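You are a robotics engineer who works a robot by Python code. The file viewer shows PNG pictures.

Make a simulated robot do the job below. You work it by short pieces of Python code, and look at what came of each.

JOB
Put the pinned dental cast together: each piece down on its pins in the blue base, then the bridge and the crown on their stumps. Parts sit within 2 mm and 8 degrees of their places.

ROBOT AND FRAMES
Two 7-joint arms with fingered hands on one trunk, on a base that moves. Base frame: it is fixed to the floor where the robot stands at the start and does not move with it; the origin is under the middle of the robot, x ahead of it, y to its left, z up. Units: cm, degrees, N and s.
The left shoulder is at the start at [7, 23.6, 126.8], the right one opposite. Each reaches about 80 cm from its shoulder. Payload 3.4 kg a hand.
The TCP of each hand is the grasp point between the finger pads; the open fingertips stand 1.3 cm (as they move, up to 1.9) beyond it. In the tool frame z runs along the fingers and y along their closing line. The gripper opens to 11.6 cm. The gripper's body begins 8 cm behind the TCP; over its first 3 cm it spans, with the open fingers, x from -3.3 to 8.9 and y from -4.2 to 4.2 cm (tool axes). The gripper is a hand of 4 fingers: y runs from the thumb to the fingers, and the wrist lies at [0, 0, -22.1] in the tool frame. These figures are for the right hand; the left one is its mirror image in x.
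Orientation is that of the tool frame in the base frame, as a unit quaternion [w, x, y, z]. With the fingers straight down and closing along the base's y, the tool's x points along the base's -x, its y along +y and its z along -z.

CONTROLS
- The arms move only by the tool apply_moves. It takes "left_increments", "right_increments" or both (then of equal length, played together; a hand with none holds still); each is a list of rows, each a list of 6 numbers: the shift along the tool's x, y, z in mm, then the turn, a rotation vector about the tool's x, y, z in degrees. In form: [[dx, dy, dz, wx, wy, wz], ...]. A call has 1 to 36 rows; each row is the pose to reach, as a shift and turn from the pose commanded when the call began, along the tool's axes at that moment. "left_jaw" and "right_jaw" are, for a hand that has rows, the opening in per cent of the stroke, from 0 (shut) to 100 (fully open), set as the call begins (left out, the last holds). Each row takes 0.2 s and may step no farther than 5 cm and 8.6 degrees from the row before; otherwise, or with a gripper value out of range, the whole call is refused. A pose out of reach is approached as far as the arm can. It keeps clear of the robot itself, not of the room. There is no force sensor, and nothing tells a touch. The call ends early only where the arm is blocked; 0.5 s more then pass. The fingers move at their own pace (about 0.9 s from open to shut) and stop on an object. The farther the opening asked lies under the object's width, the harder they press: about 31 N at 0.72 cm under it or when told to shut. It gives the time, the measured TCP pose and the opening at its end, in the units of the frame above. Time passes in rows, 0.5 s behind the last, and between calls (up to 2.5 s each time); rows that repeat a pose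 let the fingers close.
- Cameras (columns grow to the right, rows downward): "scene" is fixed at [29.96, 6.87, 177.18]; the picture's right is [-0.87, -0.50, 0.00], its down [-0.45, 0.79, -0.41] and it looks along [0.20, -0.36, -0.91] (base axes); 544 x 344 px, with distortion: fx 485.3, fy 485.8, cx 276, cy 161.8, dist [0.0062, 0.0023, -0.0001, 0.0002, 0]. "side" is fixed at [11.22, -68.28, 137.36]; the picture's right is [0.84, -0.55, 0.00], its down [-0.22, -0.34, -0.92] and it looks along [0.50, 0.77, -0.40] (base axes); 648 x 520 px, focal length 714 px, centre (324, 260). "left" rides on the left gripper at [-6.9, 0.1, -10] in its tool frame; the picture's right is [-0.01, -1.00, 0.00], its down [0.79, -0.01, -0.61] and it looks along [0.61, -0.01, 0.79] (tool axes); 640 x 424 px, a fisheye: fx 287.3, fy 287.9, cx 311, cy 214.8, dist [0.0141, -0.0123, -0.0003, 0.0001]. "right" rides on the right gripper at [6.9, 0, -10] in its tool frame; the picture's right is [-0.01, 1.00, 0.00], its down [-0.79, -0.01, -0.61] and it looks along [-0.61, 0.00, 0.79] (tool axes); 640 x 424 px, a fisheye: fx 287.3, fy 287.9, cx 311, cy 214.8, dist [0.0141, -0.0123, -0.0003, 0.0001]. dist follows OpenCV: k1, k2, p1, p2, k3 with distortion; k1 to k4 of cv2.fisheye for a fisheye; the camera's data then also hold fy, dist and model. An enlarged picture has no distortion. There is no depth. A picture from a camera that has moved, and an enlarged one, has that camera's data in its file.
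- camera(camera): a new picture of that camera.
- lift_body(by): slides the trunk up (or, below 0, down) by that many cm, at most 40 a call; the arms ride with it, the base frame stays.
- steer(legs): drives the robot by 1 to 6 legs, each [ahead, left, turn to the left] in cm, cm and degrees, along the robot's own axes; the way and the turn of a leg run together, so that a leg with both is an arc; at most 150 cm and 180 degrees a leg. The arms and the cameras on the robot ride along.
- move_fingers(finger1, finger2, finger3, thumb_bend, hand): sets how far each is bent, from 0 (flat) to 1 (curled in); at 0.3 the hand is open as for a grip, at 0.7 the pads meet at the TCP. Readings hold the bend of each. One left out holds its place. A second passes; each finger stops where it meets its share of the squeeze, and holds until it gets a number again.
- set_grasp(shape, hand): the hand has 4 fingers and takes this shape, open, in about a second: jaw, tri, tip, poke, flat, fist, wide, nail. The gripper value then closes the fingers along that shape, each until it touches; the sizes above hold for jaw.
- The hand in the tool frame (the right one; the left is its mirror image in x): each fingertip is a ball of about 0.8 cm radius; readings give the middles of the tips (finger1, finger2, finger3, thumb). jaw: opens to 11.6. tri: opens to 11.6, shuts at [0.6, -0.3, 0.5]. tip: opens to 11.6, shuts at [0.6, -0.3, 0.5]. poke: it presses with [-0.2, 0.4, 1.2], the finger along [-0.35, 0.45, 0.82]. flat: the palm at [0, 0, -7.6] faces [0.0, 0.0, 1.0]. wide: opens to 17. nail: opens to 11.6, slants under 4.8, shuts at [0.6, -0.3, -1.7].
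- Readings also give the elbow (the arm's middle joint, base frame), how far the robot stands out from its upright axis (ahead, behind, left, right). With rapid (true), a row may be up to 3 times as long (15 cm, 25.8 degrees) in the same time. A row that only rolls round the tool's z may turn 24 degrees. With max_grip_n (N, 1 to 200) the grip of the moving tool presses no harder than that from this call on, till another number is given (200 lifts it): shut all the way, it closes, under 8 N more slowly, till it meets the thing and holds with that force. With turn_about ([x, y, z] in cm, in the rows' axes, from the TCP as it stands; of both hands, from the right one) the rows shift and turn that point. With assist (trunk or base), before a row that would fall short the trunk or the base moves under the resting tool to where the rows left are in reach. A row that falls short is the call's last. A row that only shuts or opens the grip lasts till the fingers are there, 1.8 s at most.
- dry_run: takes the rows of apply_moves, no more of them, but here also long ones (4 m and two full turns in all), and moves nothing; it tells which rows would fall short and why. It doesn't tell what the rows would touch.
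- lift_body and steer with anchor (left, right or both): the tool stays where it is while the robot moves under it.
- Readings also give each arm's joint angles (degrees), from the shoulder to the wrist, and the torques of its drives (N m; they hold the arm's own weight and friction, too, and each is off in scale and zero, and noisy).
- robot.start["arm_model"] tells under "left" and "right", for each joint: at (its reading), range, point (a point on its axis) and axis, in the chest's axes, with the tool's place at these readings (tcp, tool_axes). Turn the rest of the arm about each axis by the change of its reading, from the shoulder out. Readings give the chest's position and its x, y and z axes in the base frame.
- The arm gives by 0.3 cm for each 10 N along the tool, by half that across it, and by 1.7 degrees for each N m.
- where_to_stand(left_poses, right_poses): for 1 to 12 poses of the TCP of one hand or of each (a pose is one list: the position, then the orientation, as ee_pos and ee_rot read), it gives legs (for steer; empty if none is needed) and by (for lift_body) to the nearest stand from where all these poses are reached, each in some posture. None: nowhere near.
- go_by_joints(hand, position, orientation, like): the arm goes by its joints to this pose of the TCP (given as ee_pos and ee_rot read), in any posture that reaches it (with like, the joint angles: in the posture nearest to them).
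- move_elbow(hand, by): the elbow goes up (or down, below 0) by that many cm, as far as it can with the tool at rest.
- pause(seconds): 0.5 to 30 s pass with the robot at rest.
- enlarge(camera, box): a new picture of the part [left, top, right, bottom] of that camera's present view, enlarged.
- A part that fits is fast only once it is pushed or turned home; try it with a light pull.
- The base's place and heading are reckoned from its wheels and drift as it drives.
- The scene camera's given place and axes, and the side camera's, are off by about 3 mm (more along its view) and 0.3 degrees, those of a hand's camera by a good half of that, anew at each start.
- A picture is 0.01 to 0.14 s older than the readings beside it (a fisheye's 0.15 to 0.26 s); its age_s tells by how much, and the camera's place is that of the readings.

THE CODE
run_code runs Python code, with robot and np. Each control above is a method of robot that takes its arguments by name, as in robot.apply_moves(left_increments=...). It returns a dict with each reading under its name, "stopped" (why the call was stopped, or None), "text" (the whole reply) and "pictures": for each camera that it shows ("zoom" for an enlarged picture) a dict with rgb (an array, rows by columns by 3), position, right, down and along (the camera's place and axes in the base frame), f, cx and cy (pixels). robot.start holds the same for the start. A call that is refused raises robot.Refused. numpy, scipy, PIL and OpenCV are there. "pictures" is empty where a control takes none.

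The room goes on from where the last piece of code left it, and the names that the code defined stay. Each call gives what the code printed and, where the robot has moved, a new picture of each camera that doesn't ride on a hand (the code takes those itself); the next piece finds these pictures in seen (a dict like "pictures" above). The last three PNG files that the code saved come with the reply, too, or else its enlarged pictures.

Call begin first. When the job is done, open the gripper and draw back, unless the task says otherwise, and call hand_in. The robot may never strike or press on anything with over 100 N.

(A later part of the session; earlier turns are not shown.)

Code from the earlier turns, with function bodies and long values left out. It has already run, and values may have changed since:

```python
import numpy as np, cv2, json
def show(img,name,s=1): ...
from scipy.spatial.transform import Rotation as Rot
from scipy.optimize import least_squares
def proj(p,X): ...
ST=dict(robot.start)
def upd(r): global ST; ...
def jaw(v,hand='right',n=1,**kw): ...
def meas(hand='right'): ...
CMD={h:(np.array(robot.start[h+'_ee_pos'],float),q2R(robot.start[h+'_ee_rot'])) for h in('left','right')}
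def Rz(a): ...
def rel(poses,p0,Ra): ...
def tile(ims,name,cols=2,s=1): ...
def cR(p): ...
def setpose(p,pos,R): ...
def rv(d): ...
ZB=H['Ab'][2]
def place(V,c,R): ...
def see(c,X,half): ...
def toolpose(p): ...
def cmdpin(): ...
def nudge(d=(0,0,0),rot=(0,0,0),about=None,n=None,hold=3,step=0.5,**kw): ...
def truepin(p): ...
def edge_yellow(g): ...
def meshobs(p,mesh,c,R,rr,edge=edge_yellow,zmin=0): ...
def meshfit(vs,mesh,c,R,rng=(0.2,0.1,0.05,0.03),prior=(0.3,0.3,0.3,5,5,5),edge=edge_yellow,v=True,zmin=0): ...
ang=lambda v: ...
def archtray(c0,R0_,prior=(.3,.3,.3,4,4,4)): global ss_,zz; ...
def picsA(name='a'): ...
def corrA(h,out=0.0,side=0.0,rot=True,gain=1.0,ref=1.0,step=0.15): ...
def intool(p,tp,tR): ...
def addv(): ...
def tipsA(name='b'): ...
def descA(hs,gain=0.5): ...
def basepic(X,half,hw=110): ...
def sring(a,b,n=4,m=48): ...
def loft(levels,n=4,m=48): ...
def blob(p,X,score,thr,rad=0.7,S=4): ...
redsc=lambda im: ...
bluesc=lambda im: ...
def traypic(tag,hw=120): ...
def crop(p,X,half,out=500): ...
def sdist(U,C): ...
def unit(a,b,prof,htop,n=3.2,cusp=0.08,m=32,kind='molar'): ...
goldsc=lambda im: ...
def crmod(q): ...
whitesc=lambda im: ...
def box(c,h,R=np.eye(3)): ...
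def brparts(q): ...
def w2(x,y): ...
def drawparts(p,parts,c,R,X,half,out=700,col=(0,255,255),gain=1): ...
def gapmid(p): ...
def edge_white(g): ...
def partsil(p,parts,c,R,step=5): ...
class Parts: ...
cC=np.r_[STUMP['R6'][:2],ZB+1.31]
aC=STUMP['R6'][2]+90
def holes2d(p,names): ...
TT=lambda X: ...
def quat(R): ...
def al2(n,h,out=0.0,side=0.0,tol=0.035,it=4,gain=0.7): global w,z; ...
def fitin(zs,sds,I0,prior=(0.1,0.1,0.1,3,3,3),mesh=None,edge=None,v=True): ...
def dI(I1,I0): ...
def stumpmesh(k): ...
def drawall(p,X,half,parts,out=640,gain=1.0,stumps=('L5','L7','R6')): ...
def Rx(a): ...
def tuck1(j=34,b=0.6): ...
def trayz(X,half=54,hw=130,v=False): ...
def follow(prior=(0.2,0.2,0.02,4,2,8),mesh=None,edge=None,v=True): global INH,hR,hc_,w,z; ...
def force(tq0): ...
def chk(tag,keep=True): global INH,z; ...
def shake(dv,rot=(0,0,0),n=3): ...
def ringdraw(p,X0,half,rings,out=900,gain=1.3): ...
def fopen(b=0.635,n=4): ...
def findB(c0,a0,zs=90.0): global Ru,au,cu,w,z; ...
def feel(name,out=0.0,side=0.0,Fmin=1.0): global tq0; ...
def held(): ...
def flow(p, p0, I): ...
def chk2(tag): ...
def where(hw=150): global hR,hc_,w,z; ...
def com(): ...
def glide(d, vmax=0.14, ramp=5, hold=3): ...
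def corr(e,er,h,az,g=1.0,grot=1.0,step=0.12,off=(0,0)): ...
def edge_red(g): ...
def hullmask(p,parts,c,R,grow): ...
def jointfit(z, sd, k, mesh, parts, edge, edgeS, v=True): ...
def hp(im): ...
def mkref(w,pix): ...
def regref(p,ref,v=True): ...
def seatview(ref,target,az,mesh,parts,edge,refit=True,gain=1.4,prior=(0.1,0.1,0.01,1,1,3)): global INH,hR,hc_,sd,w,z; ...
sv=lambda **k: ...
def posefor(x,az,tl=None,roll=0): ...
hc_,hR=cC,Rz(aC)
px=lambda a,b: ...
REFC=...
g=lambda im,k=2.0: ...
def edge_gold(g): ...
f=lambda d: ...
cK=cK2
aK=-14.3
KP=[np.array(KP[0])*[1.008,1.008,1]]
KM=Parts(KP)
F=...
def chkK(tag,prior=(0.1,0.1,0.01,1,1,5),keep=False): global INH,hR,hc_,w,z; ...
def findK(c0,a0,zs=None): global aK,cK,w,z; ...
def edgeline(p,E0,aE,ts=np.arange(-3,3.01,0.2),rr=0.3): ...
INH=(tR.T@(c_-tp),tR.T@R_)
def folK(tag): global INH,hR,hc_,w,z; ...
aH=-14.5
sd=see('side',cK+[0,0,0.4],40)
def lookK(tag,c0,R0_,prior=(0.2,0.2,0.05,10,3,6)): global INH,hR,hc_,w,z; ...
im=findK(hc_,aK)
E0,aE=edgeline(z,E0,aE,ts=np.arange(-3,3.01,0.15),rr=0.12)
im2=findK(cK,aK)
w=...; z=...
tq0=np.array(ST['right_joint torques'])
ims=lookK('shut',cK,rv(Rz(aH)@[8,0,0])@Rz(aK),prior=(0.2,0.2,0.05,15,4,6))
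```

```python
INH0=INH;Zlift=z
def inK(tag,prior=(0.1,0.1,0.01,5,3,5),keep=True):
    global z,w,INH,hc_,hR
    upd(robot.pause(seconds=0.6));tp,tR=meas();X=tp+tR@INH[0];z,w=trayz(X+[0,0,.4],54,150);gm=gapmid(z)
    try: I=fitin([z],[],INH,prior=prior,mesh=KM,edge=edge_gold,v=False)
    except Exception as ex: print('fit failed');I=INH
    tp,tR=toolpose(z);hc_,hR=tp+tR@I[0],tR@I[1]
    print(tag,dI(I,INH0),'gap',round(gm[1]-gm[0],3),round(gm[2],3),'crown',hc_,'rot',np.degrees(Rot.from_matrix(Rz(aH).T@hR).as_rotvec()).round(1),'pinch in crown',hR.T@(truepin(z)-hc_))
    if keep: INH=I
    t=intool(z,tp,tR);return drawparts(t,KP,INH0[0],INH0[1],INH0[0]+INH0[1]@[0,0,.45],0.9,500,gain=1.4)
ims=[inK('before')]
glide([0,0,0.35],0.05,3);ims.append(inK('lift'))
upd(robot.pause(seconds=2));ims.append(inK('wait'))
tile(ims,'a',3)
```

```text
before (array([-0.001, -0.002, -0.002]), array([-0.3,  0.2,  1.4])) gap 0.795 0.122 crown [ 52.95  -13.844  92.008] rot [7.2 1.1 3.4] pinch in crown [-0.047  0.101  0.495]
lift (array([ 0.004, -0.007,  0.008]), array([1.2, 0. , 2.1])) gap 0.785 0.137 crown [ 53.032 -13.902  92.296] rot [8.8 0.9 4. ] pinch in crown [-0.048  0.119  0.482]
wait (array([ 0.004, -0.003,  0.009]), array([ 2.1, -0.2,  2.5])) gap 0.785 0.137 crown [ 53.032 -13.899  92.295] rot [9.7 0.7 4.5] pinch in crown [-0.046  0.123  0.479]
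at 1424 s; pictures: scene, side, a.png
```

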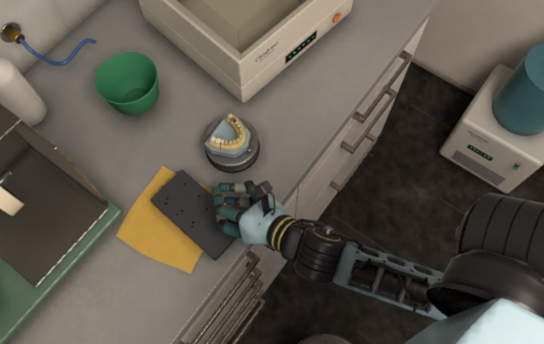

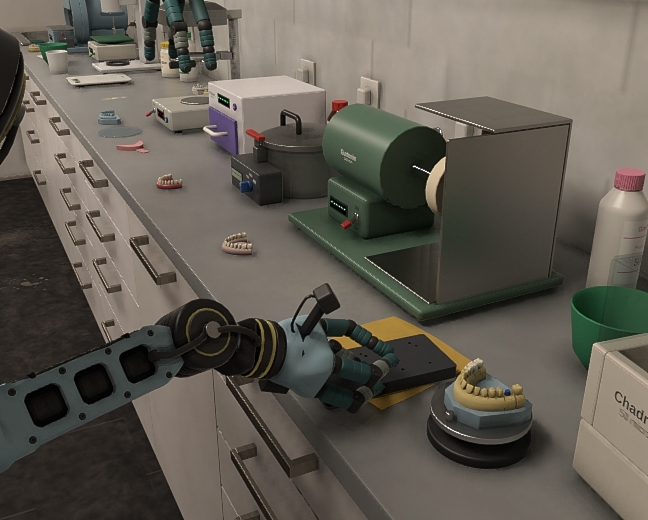

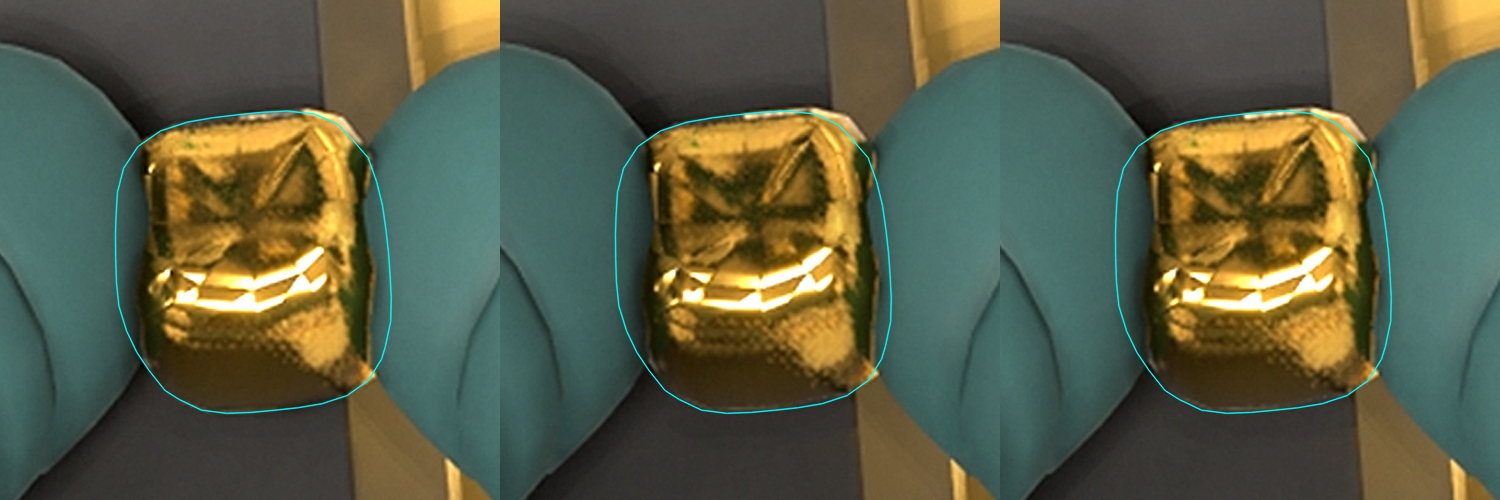

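```python
glide([0,0,0.55],0.08,3)
glide(Rz(aH)@[0.5,2.6,0],0.12,3);ims=[inK('in')]
def rotK(r,n):
    about=cmdpin()+(hc_+hR@[0,0,.45]-truepin(z));nudge(rot=r,about=about,n=n)
rotK(Rz(aH)@[-5.5,0,0],10);ims.append(inK('roll1'))
rotK(Rz(aH)@[-5.5,0,0],10);ims.append(inK('roll2'))
print(ST['right_joint angles'])
tile(ims,'a',3)
```

```text
in (array([ 0.013, -0.002,  0.026]), array([ 1.6, -2.3,  2.8])) gap 0.835 0.162 crown [ 54.175 -11.479  92.888] rot [ 9.2 -1.4  4.6] pinch in crown [-0.037  0.117  0.465]
roll1 (array([ 0.011, -0.   ,  0.023]), array([ 2.1, -2.8,  2.2])) gap 0.82 0.165 crown [ 54.18  -11.478  92.844] rot [ 4.4 -1.9  4.1] pinch in crown [-0.033  0.119  0.468]
roll2 (array([0.015, 0.005, 0.031]), array([ 2.6, -2.8,  2.8])) gap 0.815 0.157 crown [ 54.133 -11.569  92.832] rot [-0.4 -1.7  4.7] pinch in crown [-0.035  0.118  0.46 ]
[-27.8, 0.3, -15.2, 122.4, -45.5, -37.7, 139.6]
at 1440 s; pictures: scene, side, a.png
```

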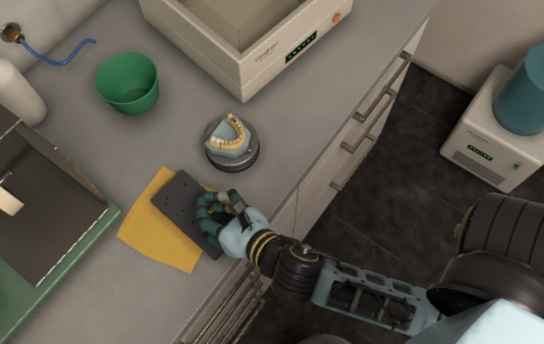

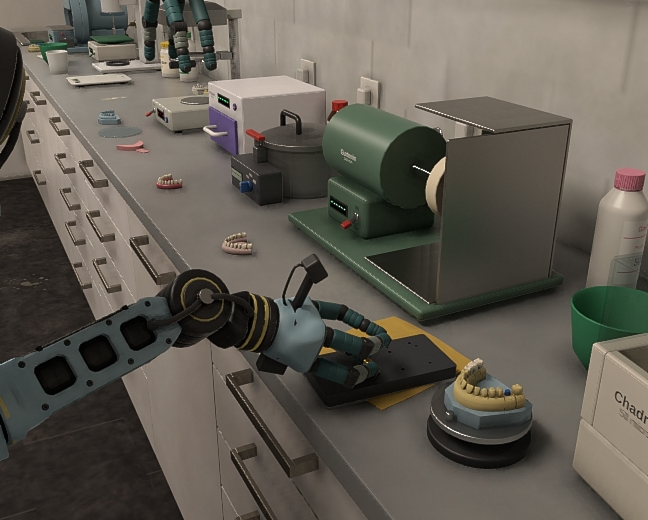

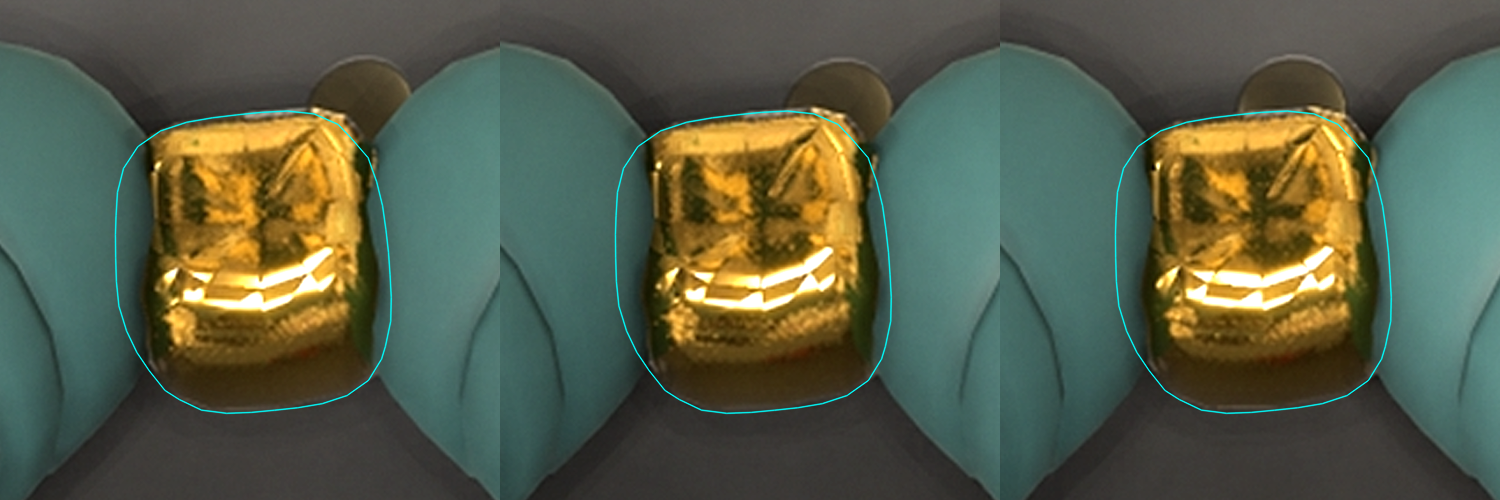

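```python
p0,Ra=CMD['right'];c=cmdpin();Q=Rz(-10.5);p1,R1=c+Q@(p0-c),Q@Ra;D=cC+[0,0,1.9]-hc_
print(robot.dry_run(right_increments=rel([(p1,R1),(p1+[0,0,D[2]],R1),(p1+D,R1),(p1+D-[0,0,1.9],R1)],p0,Ra))['text'][:300])
ims=[]
rotK([0,0,-5],10);ims.append(inK('yaw1'))
rotK([0,0,-5],10);ims.append(inK('yaw2'))
print(ST['right_joint angles'],np.degrees(Rot.from_matrix(Rz(aC).T@hR).as_rotvec()))
tile(ims,'a',2)
```

```text
every row is in reach
right fingertips at the last pose, as now bent (base frame): [[60.1, -29.7, 100.4], [58.6, -29.2, 96.9], [59.5, -27.3, 97.1], [60.6, -28.6, 100.5]]
yaw1 (array([0.013, 0.001, 0.028]), array([ 5.6, -1.5,  4.4])) gap 0.825 0.162 crown [ 54.108 -11.548  92.877] rot [ 2.2 -0.1  1.4] pinch in crown [-0.04   0.148  0.454]
yaw2 (array([0.013, 0.011, 0.03 ]), array([ 6.8, -0.5,  3.3])) gap 0.82 0.16 crown [ 54.213 -11.558  92.954] rot [ 3.5  0.5 -5.1] pinch in crown [-0.051  0.146  0.449]
[-25.6, -6.9, -17.9, 118.5, -61.1, -44.3, 149.8] [3.487 0.703 0.14 ]
at 1447 s; pictures: scene, side, a.png
```

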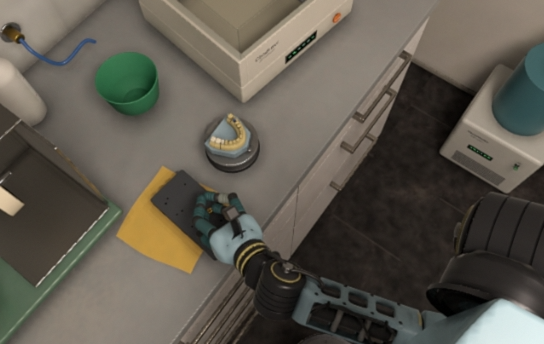

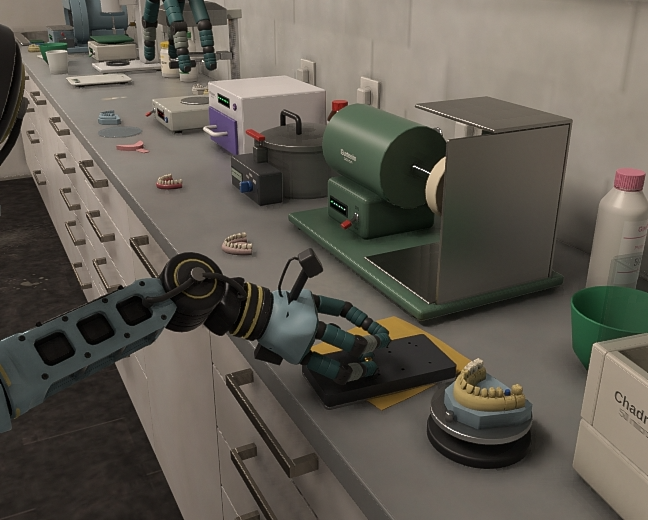

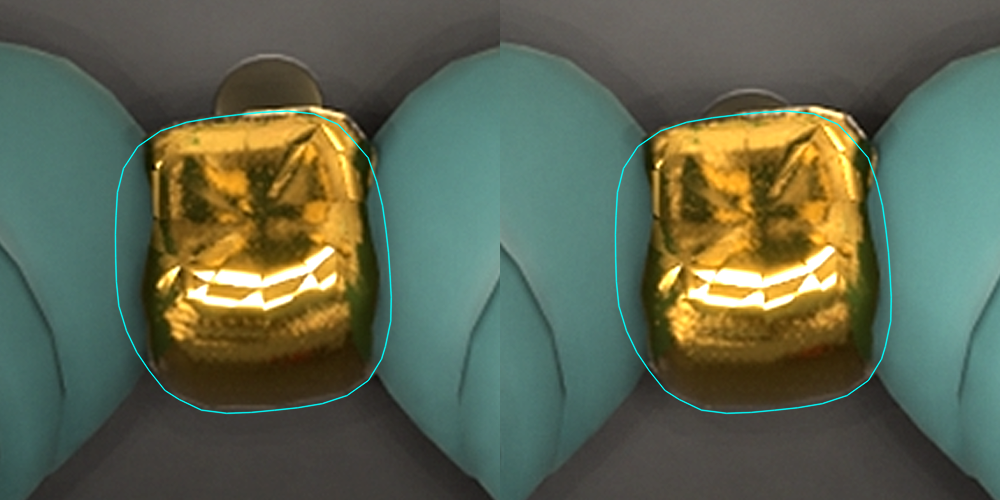

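```python
tp,tR=toolpose(z);cm=hc_+hR@[0,0,.45];Rn=Rz(aC)@rv([1.0,-0.5,0]);INH=(tR.T@(cm-Rn@[0,0,.45]-tp),tR.T@Rn)
INH=fitin([z],[],INH,prior=(0.1,0.1,0.01,0.3,0.3,1),mesh=KM,edge=edge_gold);INH0=INH;Zlift=z
hc_,hR=tp+tR@INH[0],tR@INH[1];print(hc_,hR.T@(truepin(z)-hc_))
def inK2(tag):
    global z
    upd(robot.pause(seconds=0.6));tp,tR=meas();X=tp+tR@INH0[0];z=see('right',X+[0,0,.4],54);gm=gapmid(z)
    try: I=fitin([z],[],INH0,prior=(0.1,0.1,0.01,1,1,3),mesh=KM,edge=edge_gold,v=False);print(tag,dI(I,INH0),'gap',round(gm[1]-gm[0],3),round(gm[2],3),ST['right_joint angles'])
    except Exception as ex: print(tag,'fit failed',gm)
    tp,tR=toolpose(z);t=intool(z,tp,tR);return drawparts(t,KP,INH0[0],INH0[1],INH0[0]+INH0[1]@[0,0,.45],0.9,500,gain=1.4),gm[1]-gm[0]
D=cC+[0,0,1.9]-hc_;print(D)
ims=[inK2('low')[0]]
glide([0,0,D[2]*0.4],0.15);ims.append(inK2('up1')[0])
glide([D[0]*0.1,D[1]*0.1,D[2]*0.6],0.15);ims.append(inK2('up2')[0])
tile(ims,'a',3)
```

```text
meshfit [(44, -0.003, 0.008)]
[ 54.214 -11.574  92.948] [-0.048  0.143  0.461]
[  4.844 -16.576   5.488]
low (array([-0.001, -0.005, -0.001]), array([ 0.4,  0.1, -0. ])) gap 0.825 0.162 [-25.6, -6.9, -17.9, 118.5, -61.1, -44.3, 149.8]
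up1 (array([-0.001,  0.006, -0.005]), array([ 0.7, -0.2, -0.2])) gap 0.81 0.16 [-25.6, -7.3, -18.7, 122.4, -58.6, -46.7, 145.2]
up2 (array([-0.002,  0.017, -0.005]), array([ 0.8,  0.1, -0.4])) gap 0.805 0.162 [-24.2, -6.6, -17.2, 128.3, -51.7, -50.4, 137.3]
at 1460 s; pictures: scene, side, a.png
```

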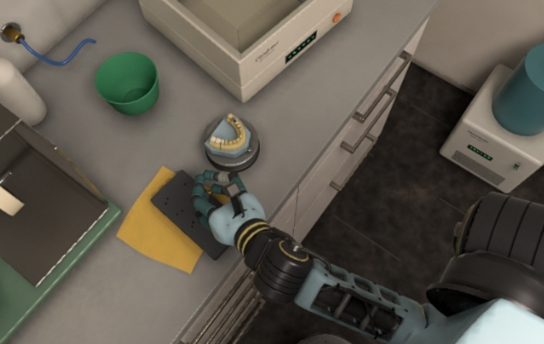

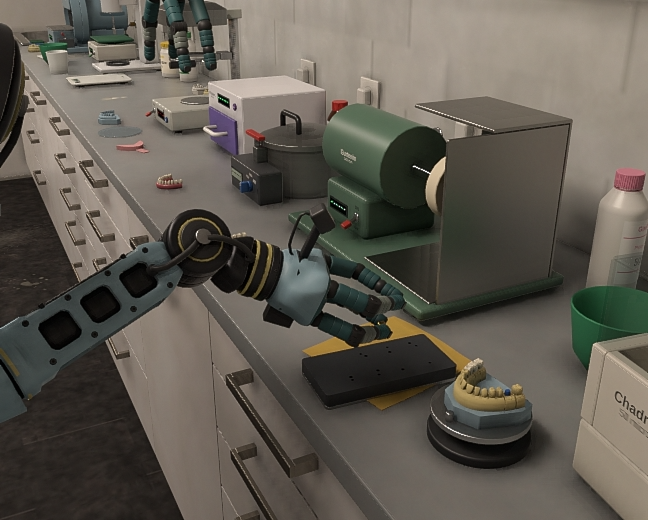

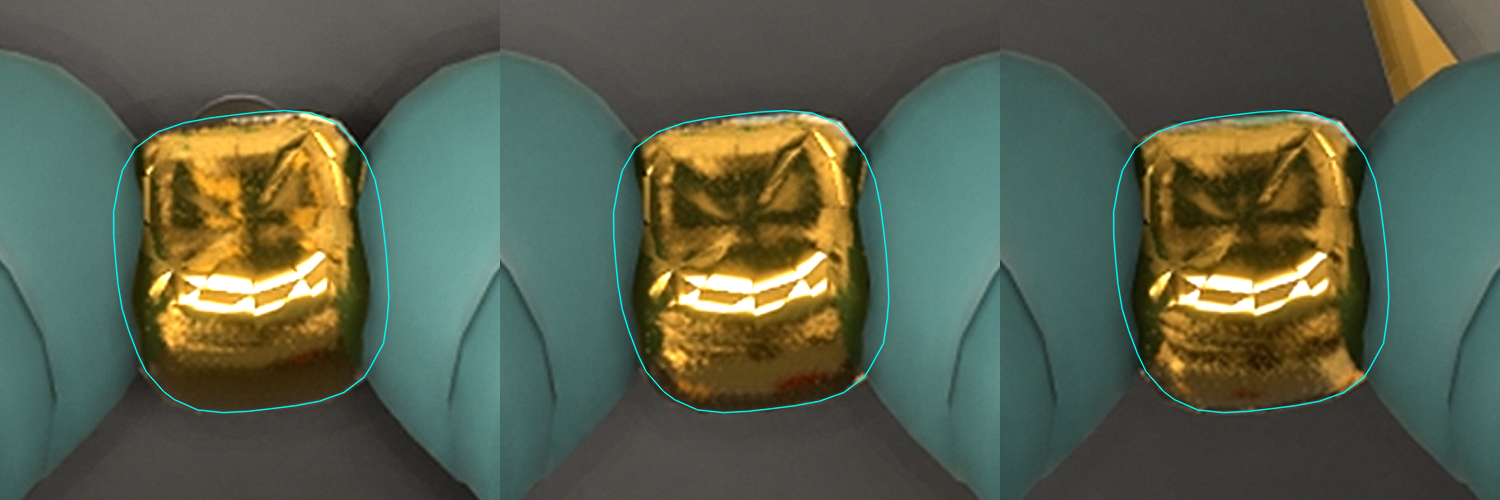

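```python
ims=[]
for fr in(0.3,0.3,0.3):
    glide([D[0]*fr,D[1]*fr,0],0.16);im,gp=inK2('leg');ims.append(im)
    if gp<0.65: print('grip changed');break
tile(ims,'a',3)
svK=lambda **k:seatview(REFC,cC,aC,KM,KP,edge_gold,**k)
INH=INH0
e,er,ims=svK(refit=False)
tile(ims,'b',2)
```

```text
leg (array([-0.005,  0.015, -0.009]), array([ 1.4,  0.3, -0.6])) gap 0.78 0.155 [-21.2, -1.0, -9.1, 128.5, -39.4, -50.0, 133.3]
leg (array([ 0.002,  0.051, -0.001]), array([ 0.3, -0. , -0.2])) gap 0.825 0.182 [-18.5, 5.4, -1.5, 126.8, -27.9, -49.3, 130.8]
leg (array([0.025, 0.006, 0.054]), array([-0.9,  0.2,  0.5])) gap 0.78 0.16 [-16.0, 12.2, 4.8, 123.2, -17.5, -47.7, 129.3]
regref 9 [0.81 0.86 0.85 0.77 0.74 0.65 0.87 0.66 0.66] [ 0.075  0.063 -0.048] 0.256
OFF [ 0.067 -0.031  1.729] rot [ 1.044 -0.599 -0.105] true-cmd [ 0.188  0.013 -0.089] tq [4.02, 2.51, 1.05, 5.08, -0.3, 0.68, -0.04]
at 1489 s; pictures: scene, side, a.png, b.png
```

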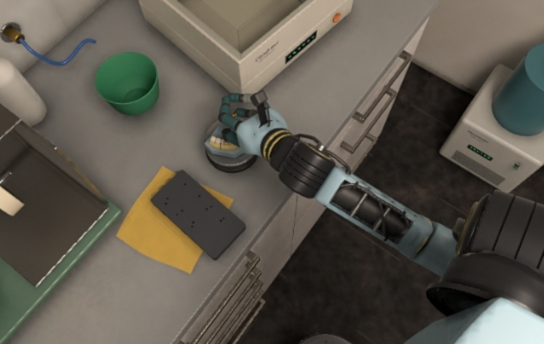

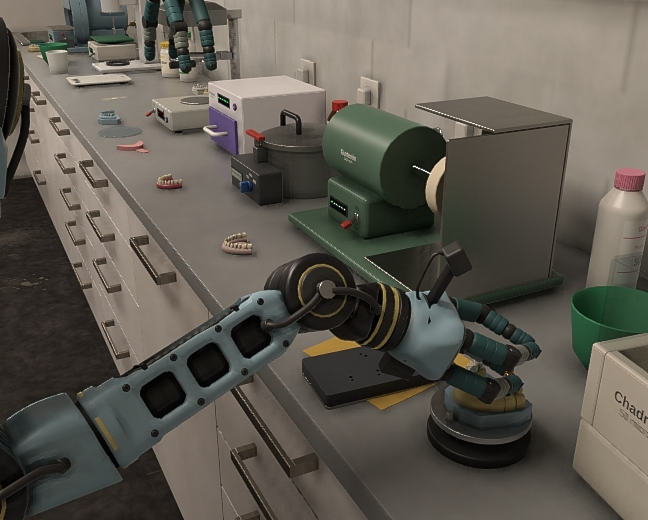

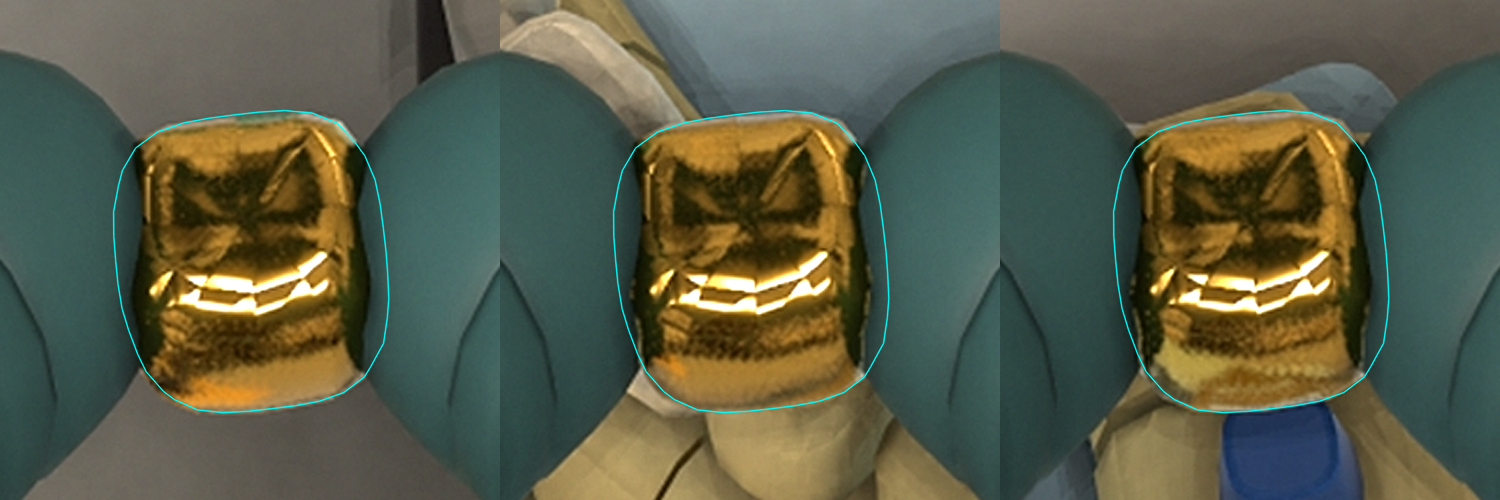

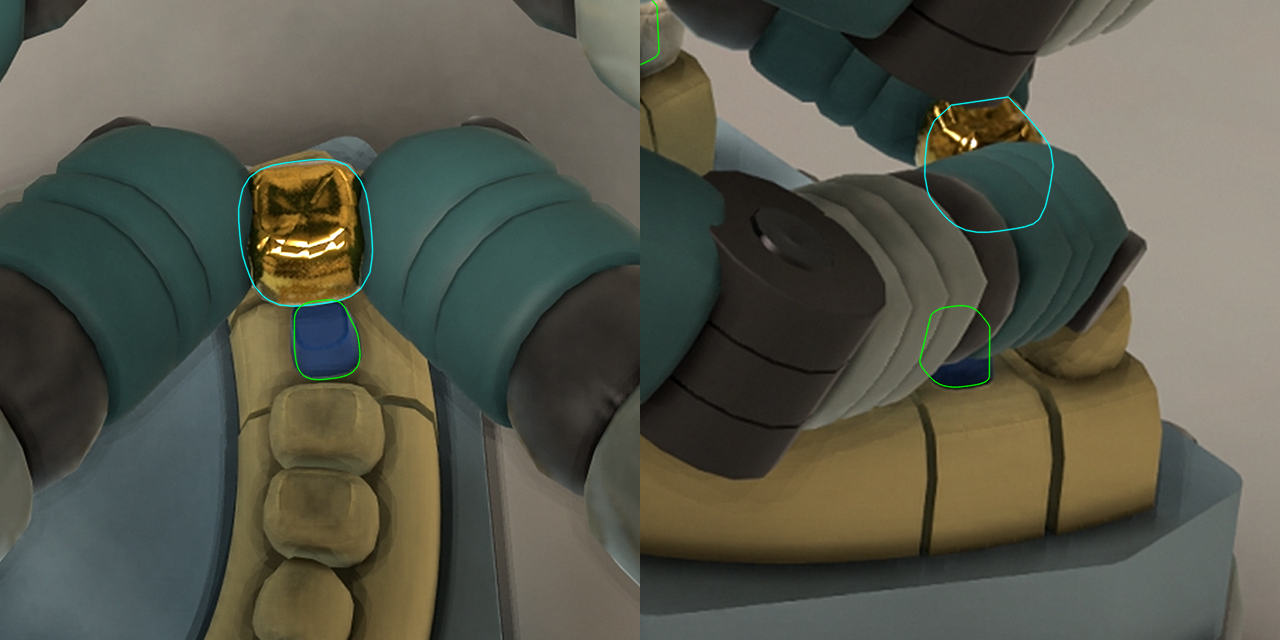

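```python
def edge_blue(g):
    b=(g[:,2]-g[:,0])/(g.sum(1)+10)
    if b[:3].mean()<0.15 or b[-3:].mean()>0.02: return None
    d=g[:,0];dg=d[4:]-d[:-4];i=np.argmax(dg)
    if i==0 or i==len(dg)-1: return None
    return i+2
def edge_gold2(g):
    n=len(g);y=(g[:,0]-g[:,2])/(g.sum(1)+20)
    if y[:3].mean()<0.07 or y[-3:].mean()>0.06: return None
    d=g[:,0]-g[:,2];k=np.where(y>0.07)[0].max()
    if k>=n-4: return None
    return k
d=jointfit(z,sd,'R6',KM,KP,edge_gold2,edge_blue)
z2=setpose(z,z['position']+d,cR(z));w2=setpose(w,w['position']+d,cR(w))
tp,tR=toolpose(z2);hc_,hR=tp+tR@INH[0],tR@INH[1];print(Rz(aC).T@(hc_-cC))
sdz=see('side',cC+[0,0,1.5],20)
tile([drawall(z2,cC+[0,0,1.0],1.5,KP,640,gain=1.4),drawall(sdz,cC+[0,0,1.3],1.5,KP,640,gain=1.5)],'a')
show(np.clip(w2['rgb']*1.5,0,255).astype(np.uint8),'b',1.5)
```

```text
joint [-0.086  0.004  0.138] [(114, -0.012, 0.028), (33, 0.006, 0.017)]
[-0.015 -0.057  1.867]
at 1489 s; pictures: a.png, b.png
```

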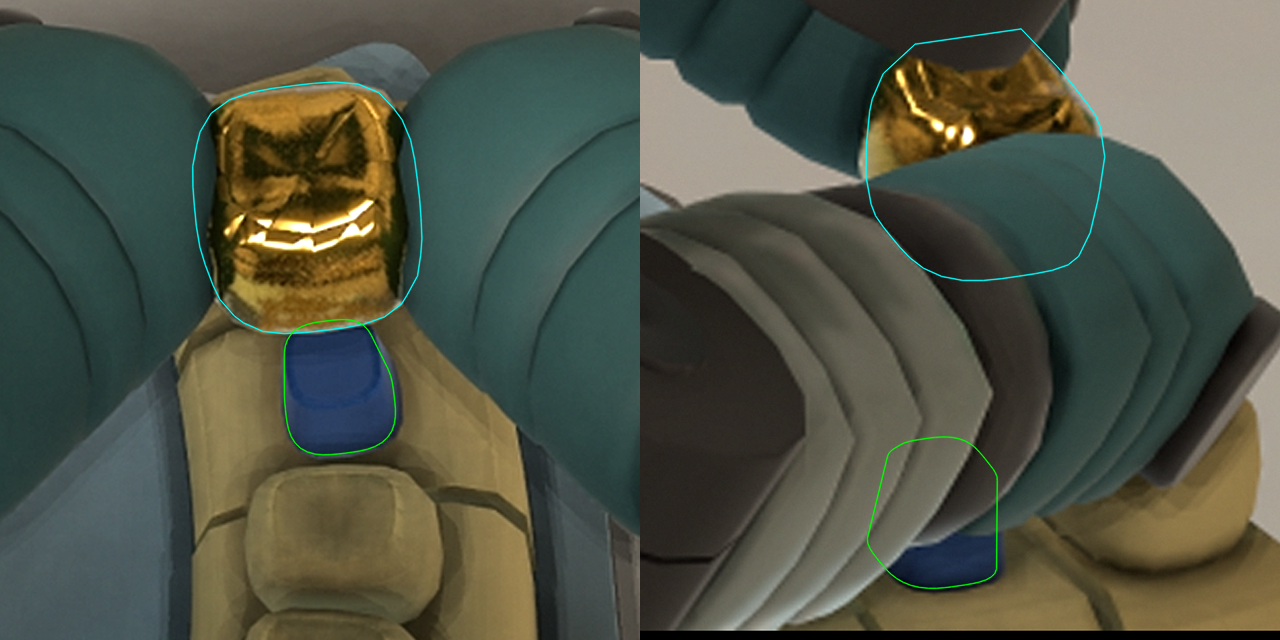

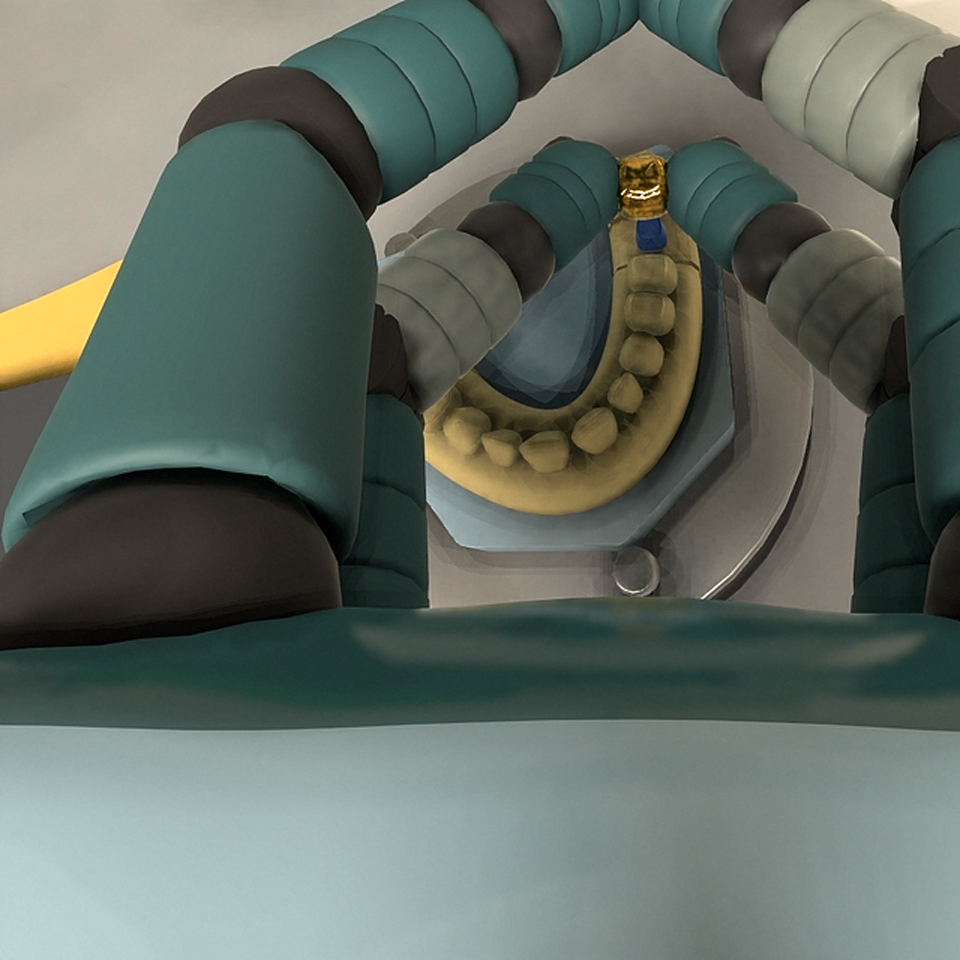

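```python
def edge_any(g):
    L=np.log(g+12);dg=np.linalg.norm(L[4:]-L[:-4],axis=1);y=(g[:,0]-g[:,2])/(g.sum(1)+20)
    if y[:3].mean()<0.05: return None
    out=np.log(g[-3:].mean(0)+12);dist=np.linalg.norm(L-out,axis=1);k=np.where(dist>0.22)[0]
    if len(k)==0 or k.max()>=len(g)-3: return None
    k=k.max();lo,hi=max(0,k-7),min(len(dg),k+2);return lo+np.argmax(dg[lo:hi])+2
im,M=crop(sdz,cC+[0,0,2.3],0.8,640);im=g(im,1.4)
o=meshobs(sdz,KM,hc_+[-0.02,0,-0.02],hR,0.08,edge_any,-1e9)
for x,u,n in o: cv2.circle(im,tuple((M@np.r_[u,1]).astype(int)),2,(255,0,0),-1)
im2=drawparts(sdz,KP,hc_,hR,cC+[0,0,2.3],0.8,640,gain=1.5)
im3=drawall(sdz,cC+[0,0,0.2],0.8,KP,640,gain=1.8)
tile([im,im2,im3],'a',3)
```

```text
at 1489 s; pictures: a.png
```

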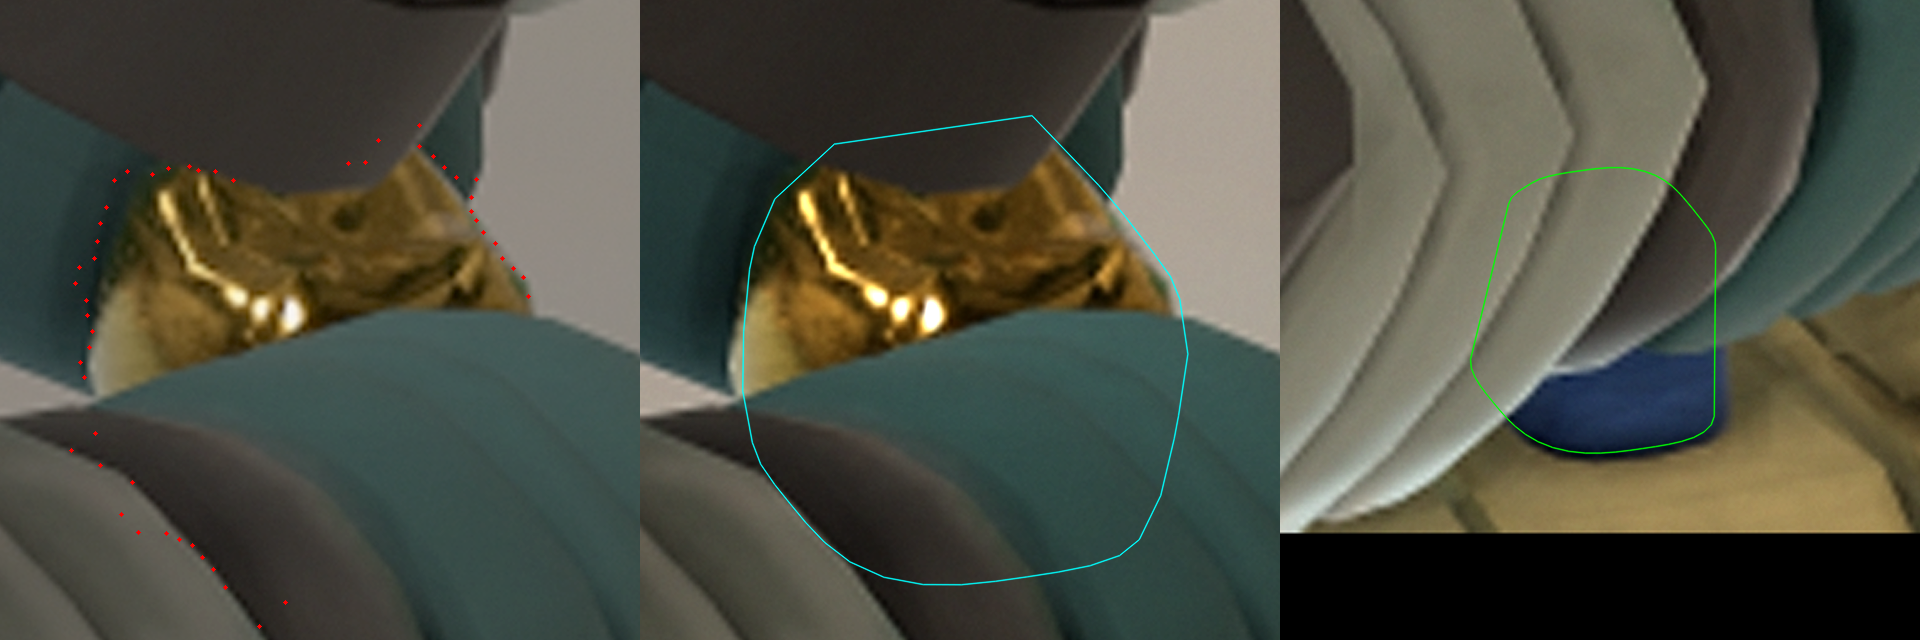

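```python
Mi=np.linalg.inv(np.r_[M,[[0,0,1]]])
pts=np.array([(150,176),(132,205),(118,235),(108,265),(99,295),(92,330),(88,360),(90,385),(418,147),(447,180),(474,213),(500,246),(524,282),(532,308)],float)
US=(np.c_[pts,np.ones(len(pts))]@Mi.T)[:,:2]
from scipy.spatial import ConvexHull
def sdist(p,Y,U):
    h=ConvexHull(proj(p,Y));return (U@h.equations[:,:2].T+h.equations[:,2]).max(1)*((Y.mean(0)-p['position'])@p['along'])/p['f']
o=meshobs(z2,KM,hc_,hR,0.04,edge_any,-1e9);UO=np.array([u for x,u,n in o if abs((hR@x)@Rz(aC)[:,1])<0.33])
cm0=hc_+hR@[0,0,.45]
def model(d):
    R=rv(Rz(aC)@d[3:6])@hR;return cm0+Rz(aC)@d[:3]-R@[0,0,.45],R
def f(d):
    c,R=model(d);Y=place(KP[0],c,R)
    return np.r_[(sdist(sdz,Y,US)-d[6])/0.01,(sdist(z2,Y,UO)-d[7])/0.012,d[:3]/[.1,.03,.1],d[3:6]/[2,6,2],d[6:]/0.01]
s=least_squares(f,np.zeros(8),loss='soft_l1',x_scale=[.1]*3+[3]*3+[.01]*2);c_,R_=model(s.x);print(s.x,len(UO),np.abs(s.fun[:14]).mean(),np.sqrt(np.diag(np.linalg.inv(s.jac.T@s.jac))))
print(Rz(aC).T@(c_-cC),np.degrees(Rot.from_matrix(Rz(aC).T@R_).as_rotvec()))
tile([drawparts(sdz,KP,c_,R_,cC+[0,0,2.3],0.8,640,gain=1.5),drawparts(z2,KP,c_,R_,cm0,0.8,640,gain=1.5)],'a')
```

```text
[ 0.002  0.03   0.005  0.471 -1.749 -0.597 -0.009  0.026] 35 1.288997258382912 [0.009 0.011 0.019 1.743 2.269 1.345 0.007 0.006]
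[ 0.001 -0.023  1.872] [ 1.514 -2.353 -0.688]
at 1489 s; pictures: a.png
```

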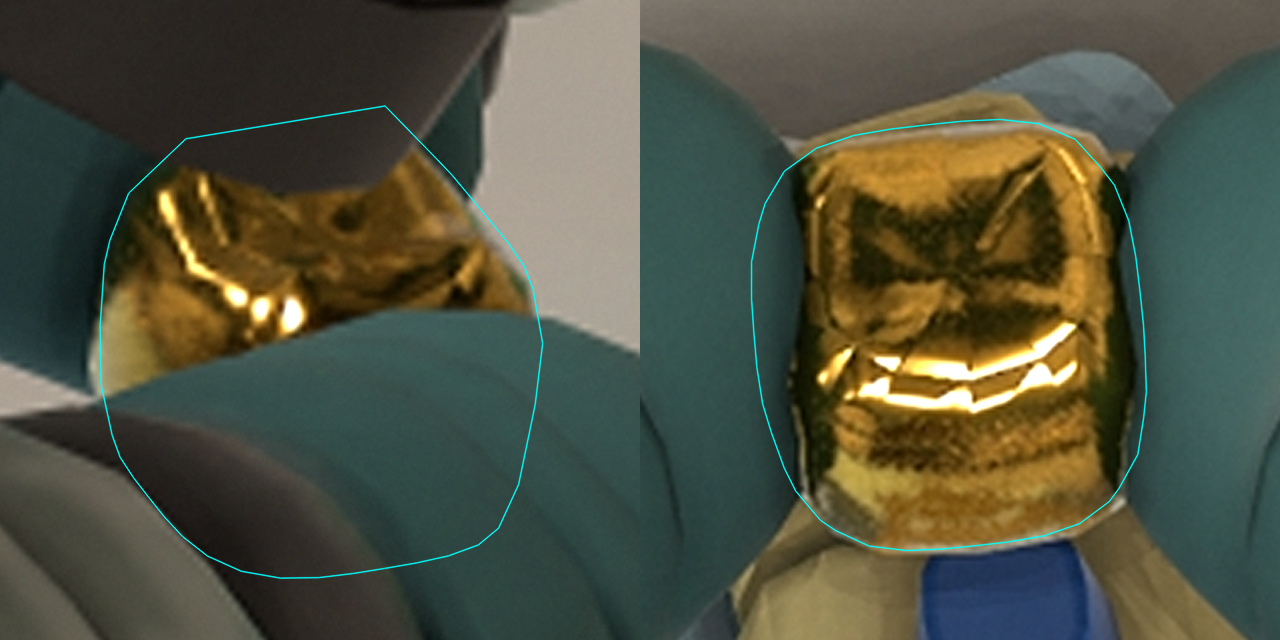

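```python
REFC=mkref(w2,[(px(650,316),97.2,0.4),(px(641,355),97.2,0.45),(px(625,393),97.2,0.45),(px(594,430),97.2,0.5),(px(545,450),97.2,0.5),(px(502,447),97.2,0.45),(px(462,542),ZB,0.4),(px(634,566),95.0,0.5),(px(733,420),ZB,0.5),(px(560,512),ZB+0.1,0.6)])
e,er,ims=svK(refit=False)
corr(e,er,1.15,aC,1.0,0,off=(0.015,0))
e,er,ims=svK(refit=False)
corr(e,er,0.95,aC,0.7,0,off=(0.015,0))
e,er,ims=svK(refit=False)
tile([drawall(z,cC+[0,0,0.8],1.5,KP,640,gain=1.4),drawall(sd,cC+[0,0,0.9],1.5,KP,640,gain=1.5)],'a')
```

```text
regref 10 [0.98 0.99 0.99 0.99 0.97 0.98 0.99 0.98 0.99 0.99] [-0.012  0.065  0.097] 0.002
OFF [-0.015 -0.059  1.874] rot [ 1.044 -0.599 -0.105] true-cmd [0.101 0.015 0.056] tq [4.01, 2.28, 1.05, 5.12, -0.32, 0.68, -0.04]
regref 10 [0.9  0.95 0.95 0.94 0.95 0.91 0.71 0.88 0.95 0.93] [ 0.006 -0.016  0.299] 0.008
OFF [ 0.034 -0.084  1.236] rot [ 1.044 -0.599 -0.105] true-cmd [ 0.091 -0.071  0.142] tq [4.01, 2.31, 1.0, 5.15, -0.3, 0.66, -0.04]
regref 10 [0.8  0.93 0.95 0.95 0.91 0.87 0.75 0.85 0.94 0.92] [-0.089  0.045  0.217] 0.013
OFF [0.008 0.034 0.935] rot [ 1.044 -0.599 -0.105] true-cmd [ 0.099 -0.01   0.127] tq [4.02, 2.2, 0.98, 5.16, -0.29, 0.66, -0.04]
at 1494 s; pictures: scene, side, a.png
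```

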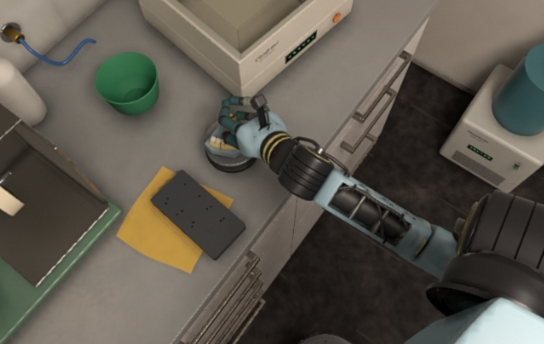

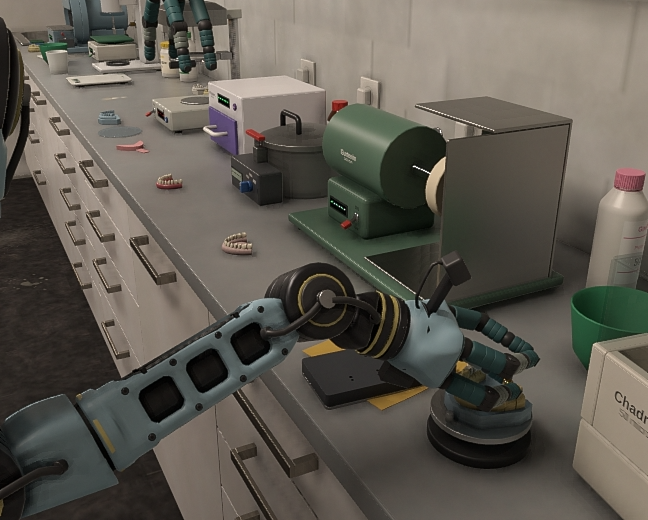

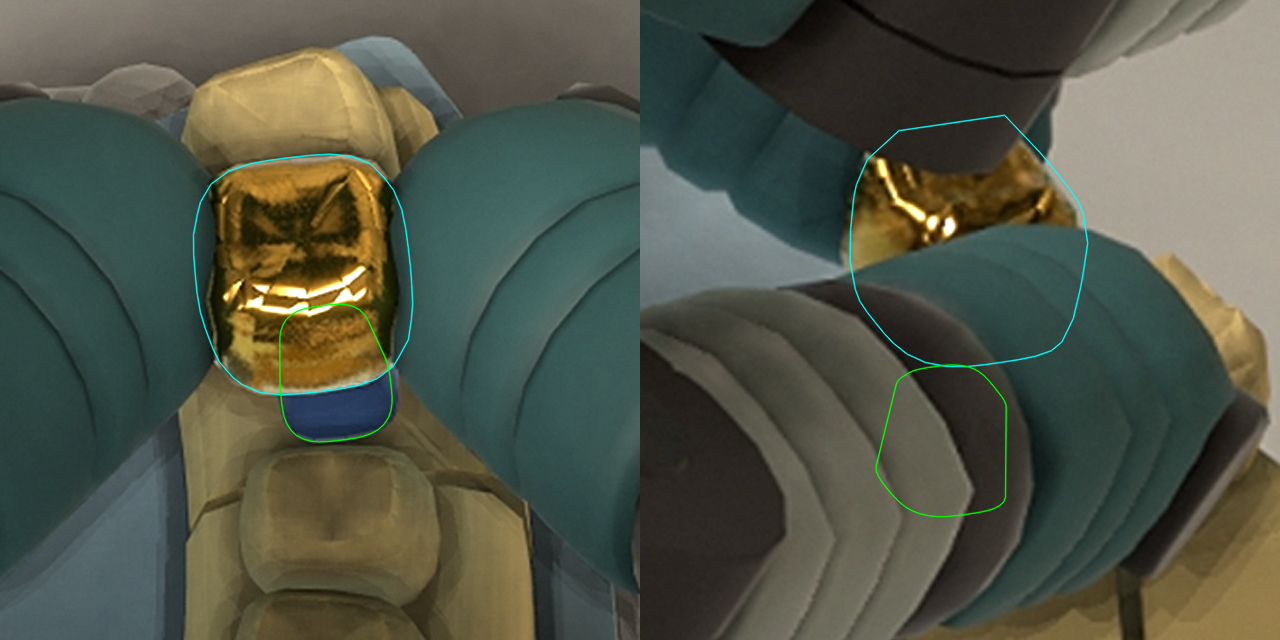

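```python
tq0=np.array(ST['right_joint torques']);OFFK=np.array([0.025,-0.015])
def stepK(dz,gain=0.5):
    global e,er,F
    nudge(Rz(aC)@np.r_[(OFFK-e[:2])*gain,dz],step=0.05)
    e,er,_=svK(refit=False);F=force(tq0);gm=gapmid(z);print('   F',(Rz(aC).T@F).round(2),'gap',np.round(gm,2))
    return drawall(z,cC+[0,0,0.6],1.3,KP,480,gain=1.4),drawall(sd,cC+[0,0,0.7],1.3,KP,480,gain=1.5)
A=[stepK(-0.15,0.7)]
A.append(stepK(-0.12))
tile([a[0] for a in A]+[a[1] for a in A],'a',2)
```

```text
regref 10 [0.8  0.91 0.94 0.93 0.91 0.86 0.72 0.86 0.94 0.92] [-0.014  0.009  0.204] 0.018
OFF [-0.002  0.046  0.811] rot [ 1.044 -0.599 -0.105] true-cmd [0.094 0.041 0.153] tq [4.06, 2.38, 0.96, 5.16, -0.3, 0.68, -0.04]
   F [-0.25  0.02  0.01] gap [-0.21  0.55  0.17]
regref 9 [0.78 0.91 0.92 0.93 0.9  0.83 0.88 0.92 0.93] [ 0.061 -0.019  0.217] 0.01
OFF [ 0.017 -0.051  0.654] rot [ 1.044 -0.599 -0.105] true-cmd [ 0.077 -0.024  0.116] tq [3.97, 2.37, 1.09, 5.14, -0.31, 0.63, -0.04]
   F [ 0.01  0.26 -0.02] gap [-0.26  0.55  0.14]
at 1498 s; pictures: scene, side, a.png
```

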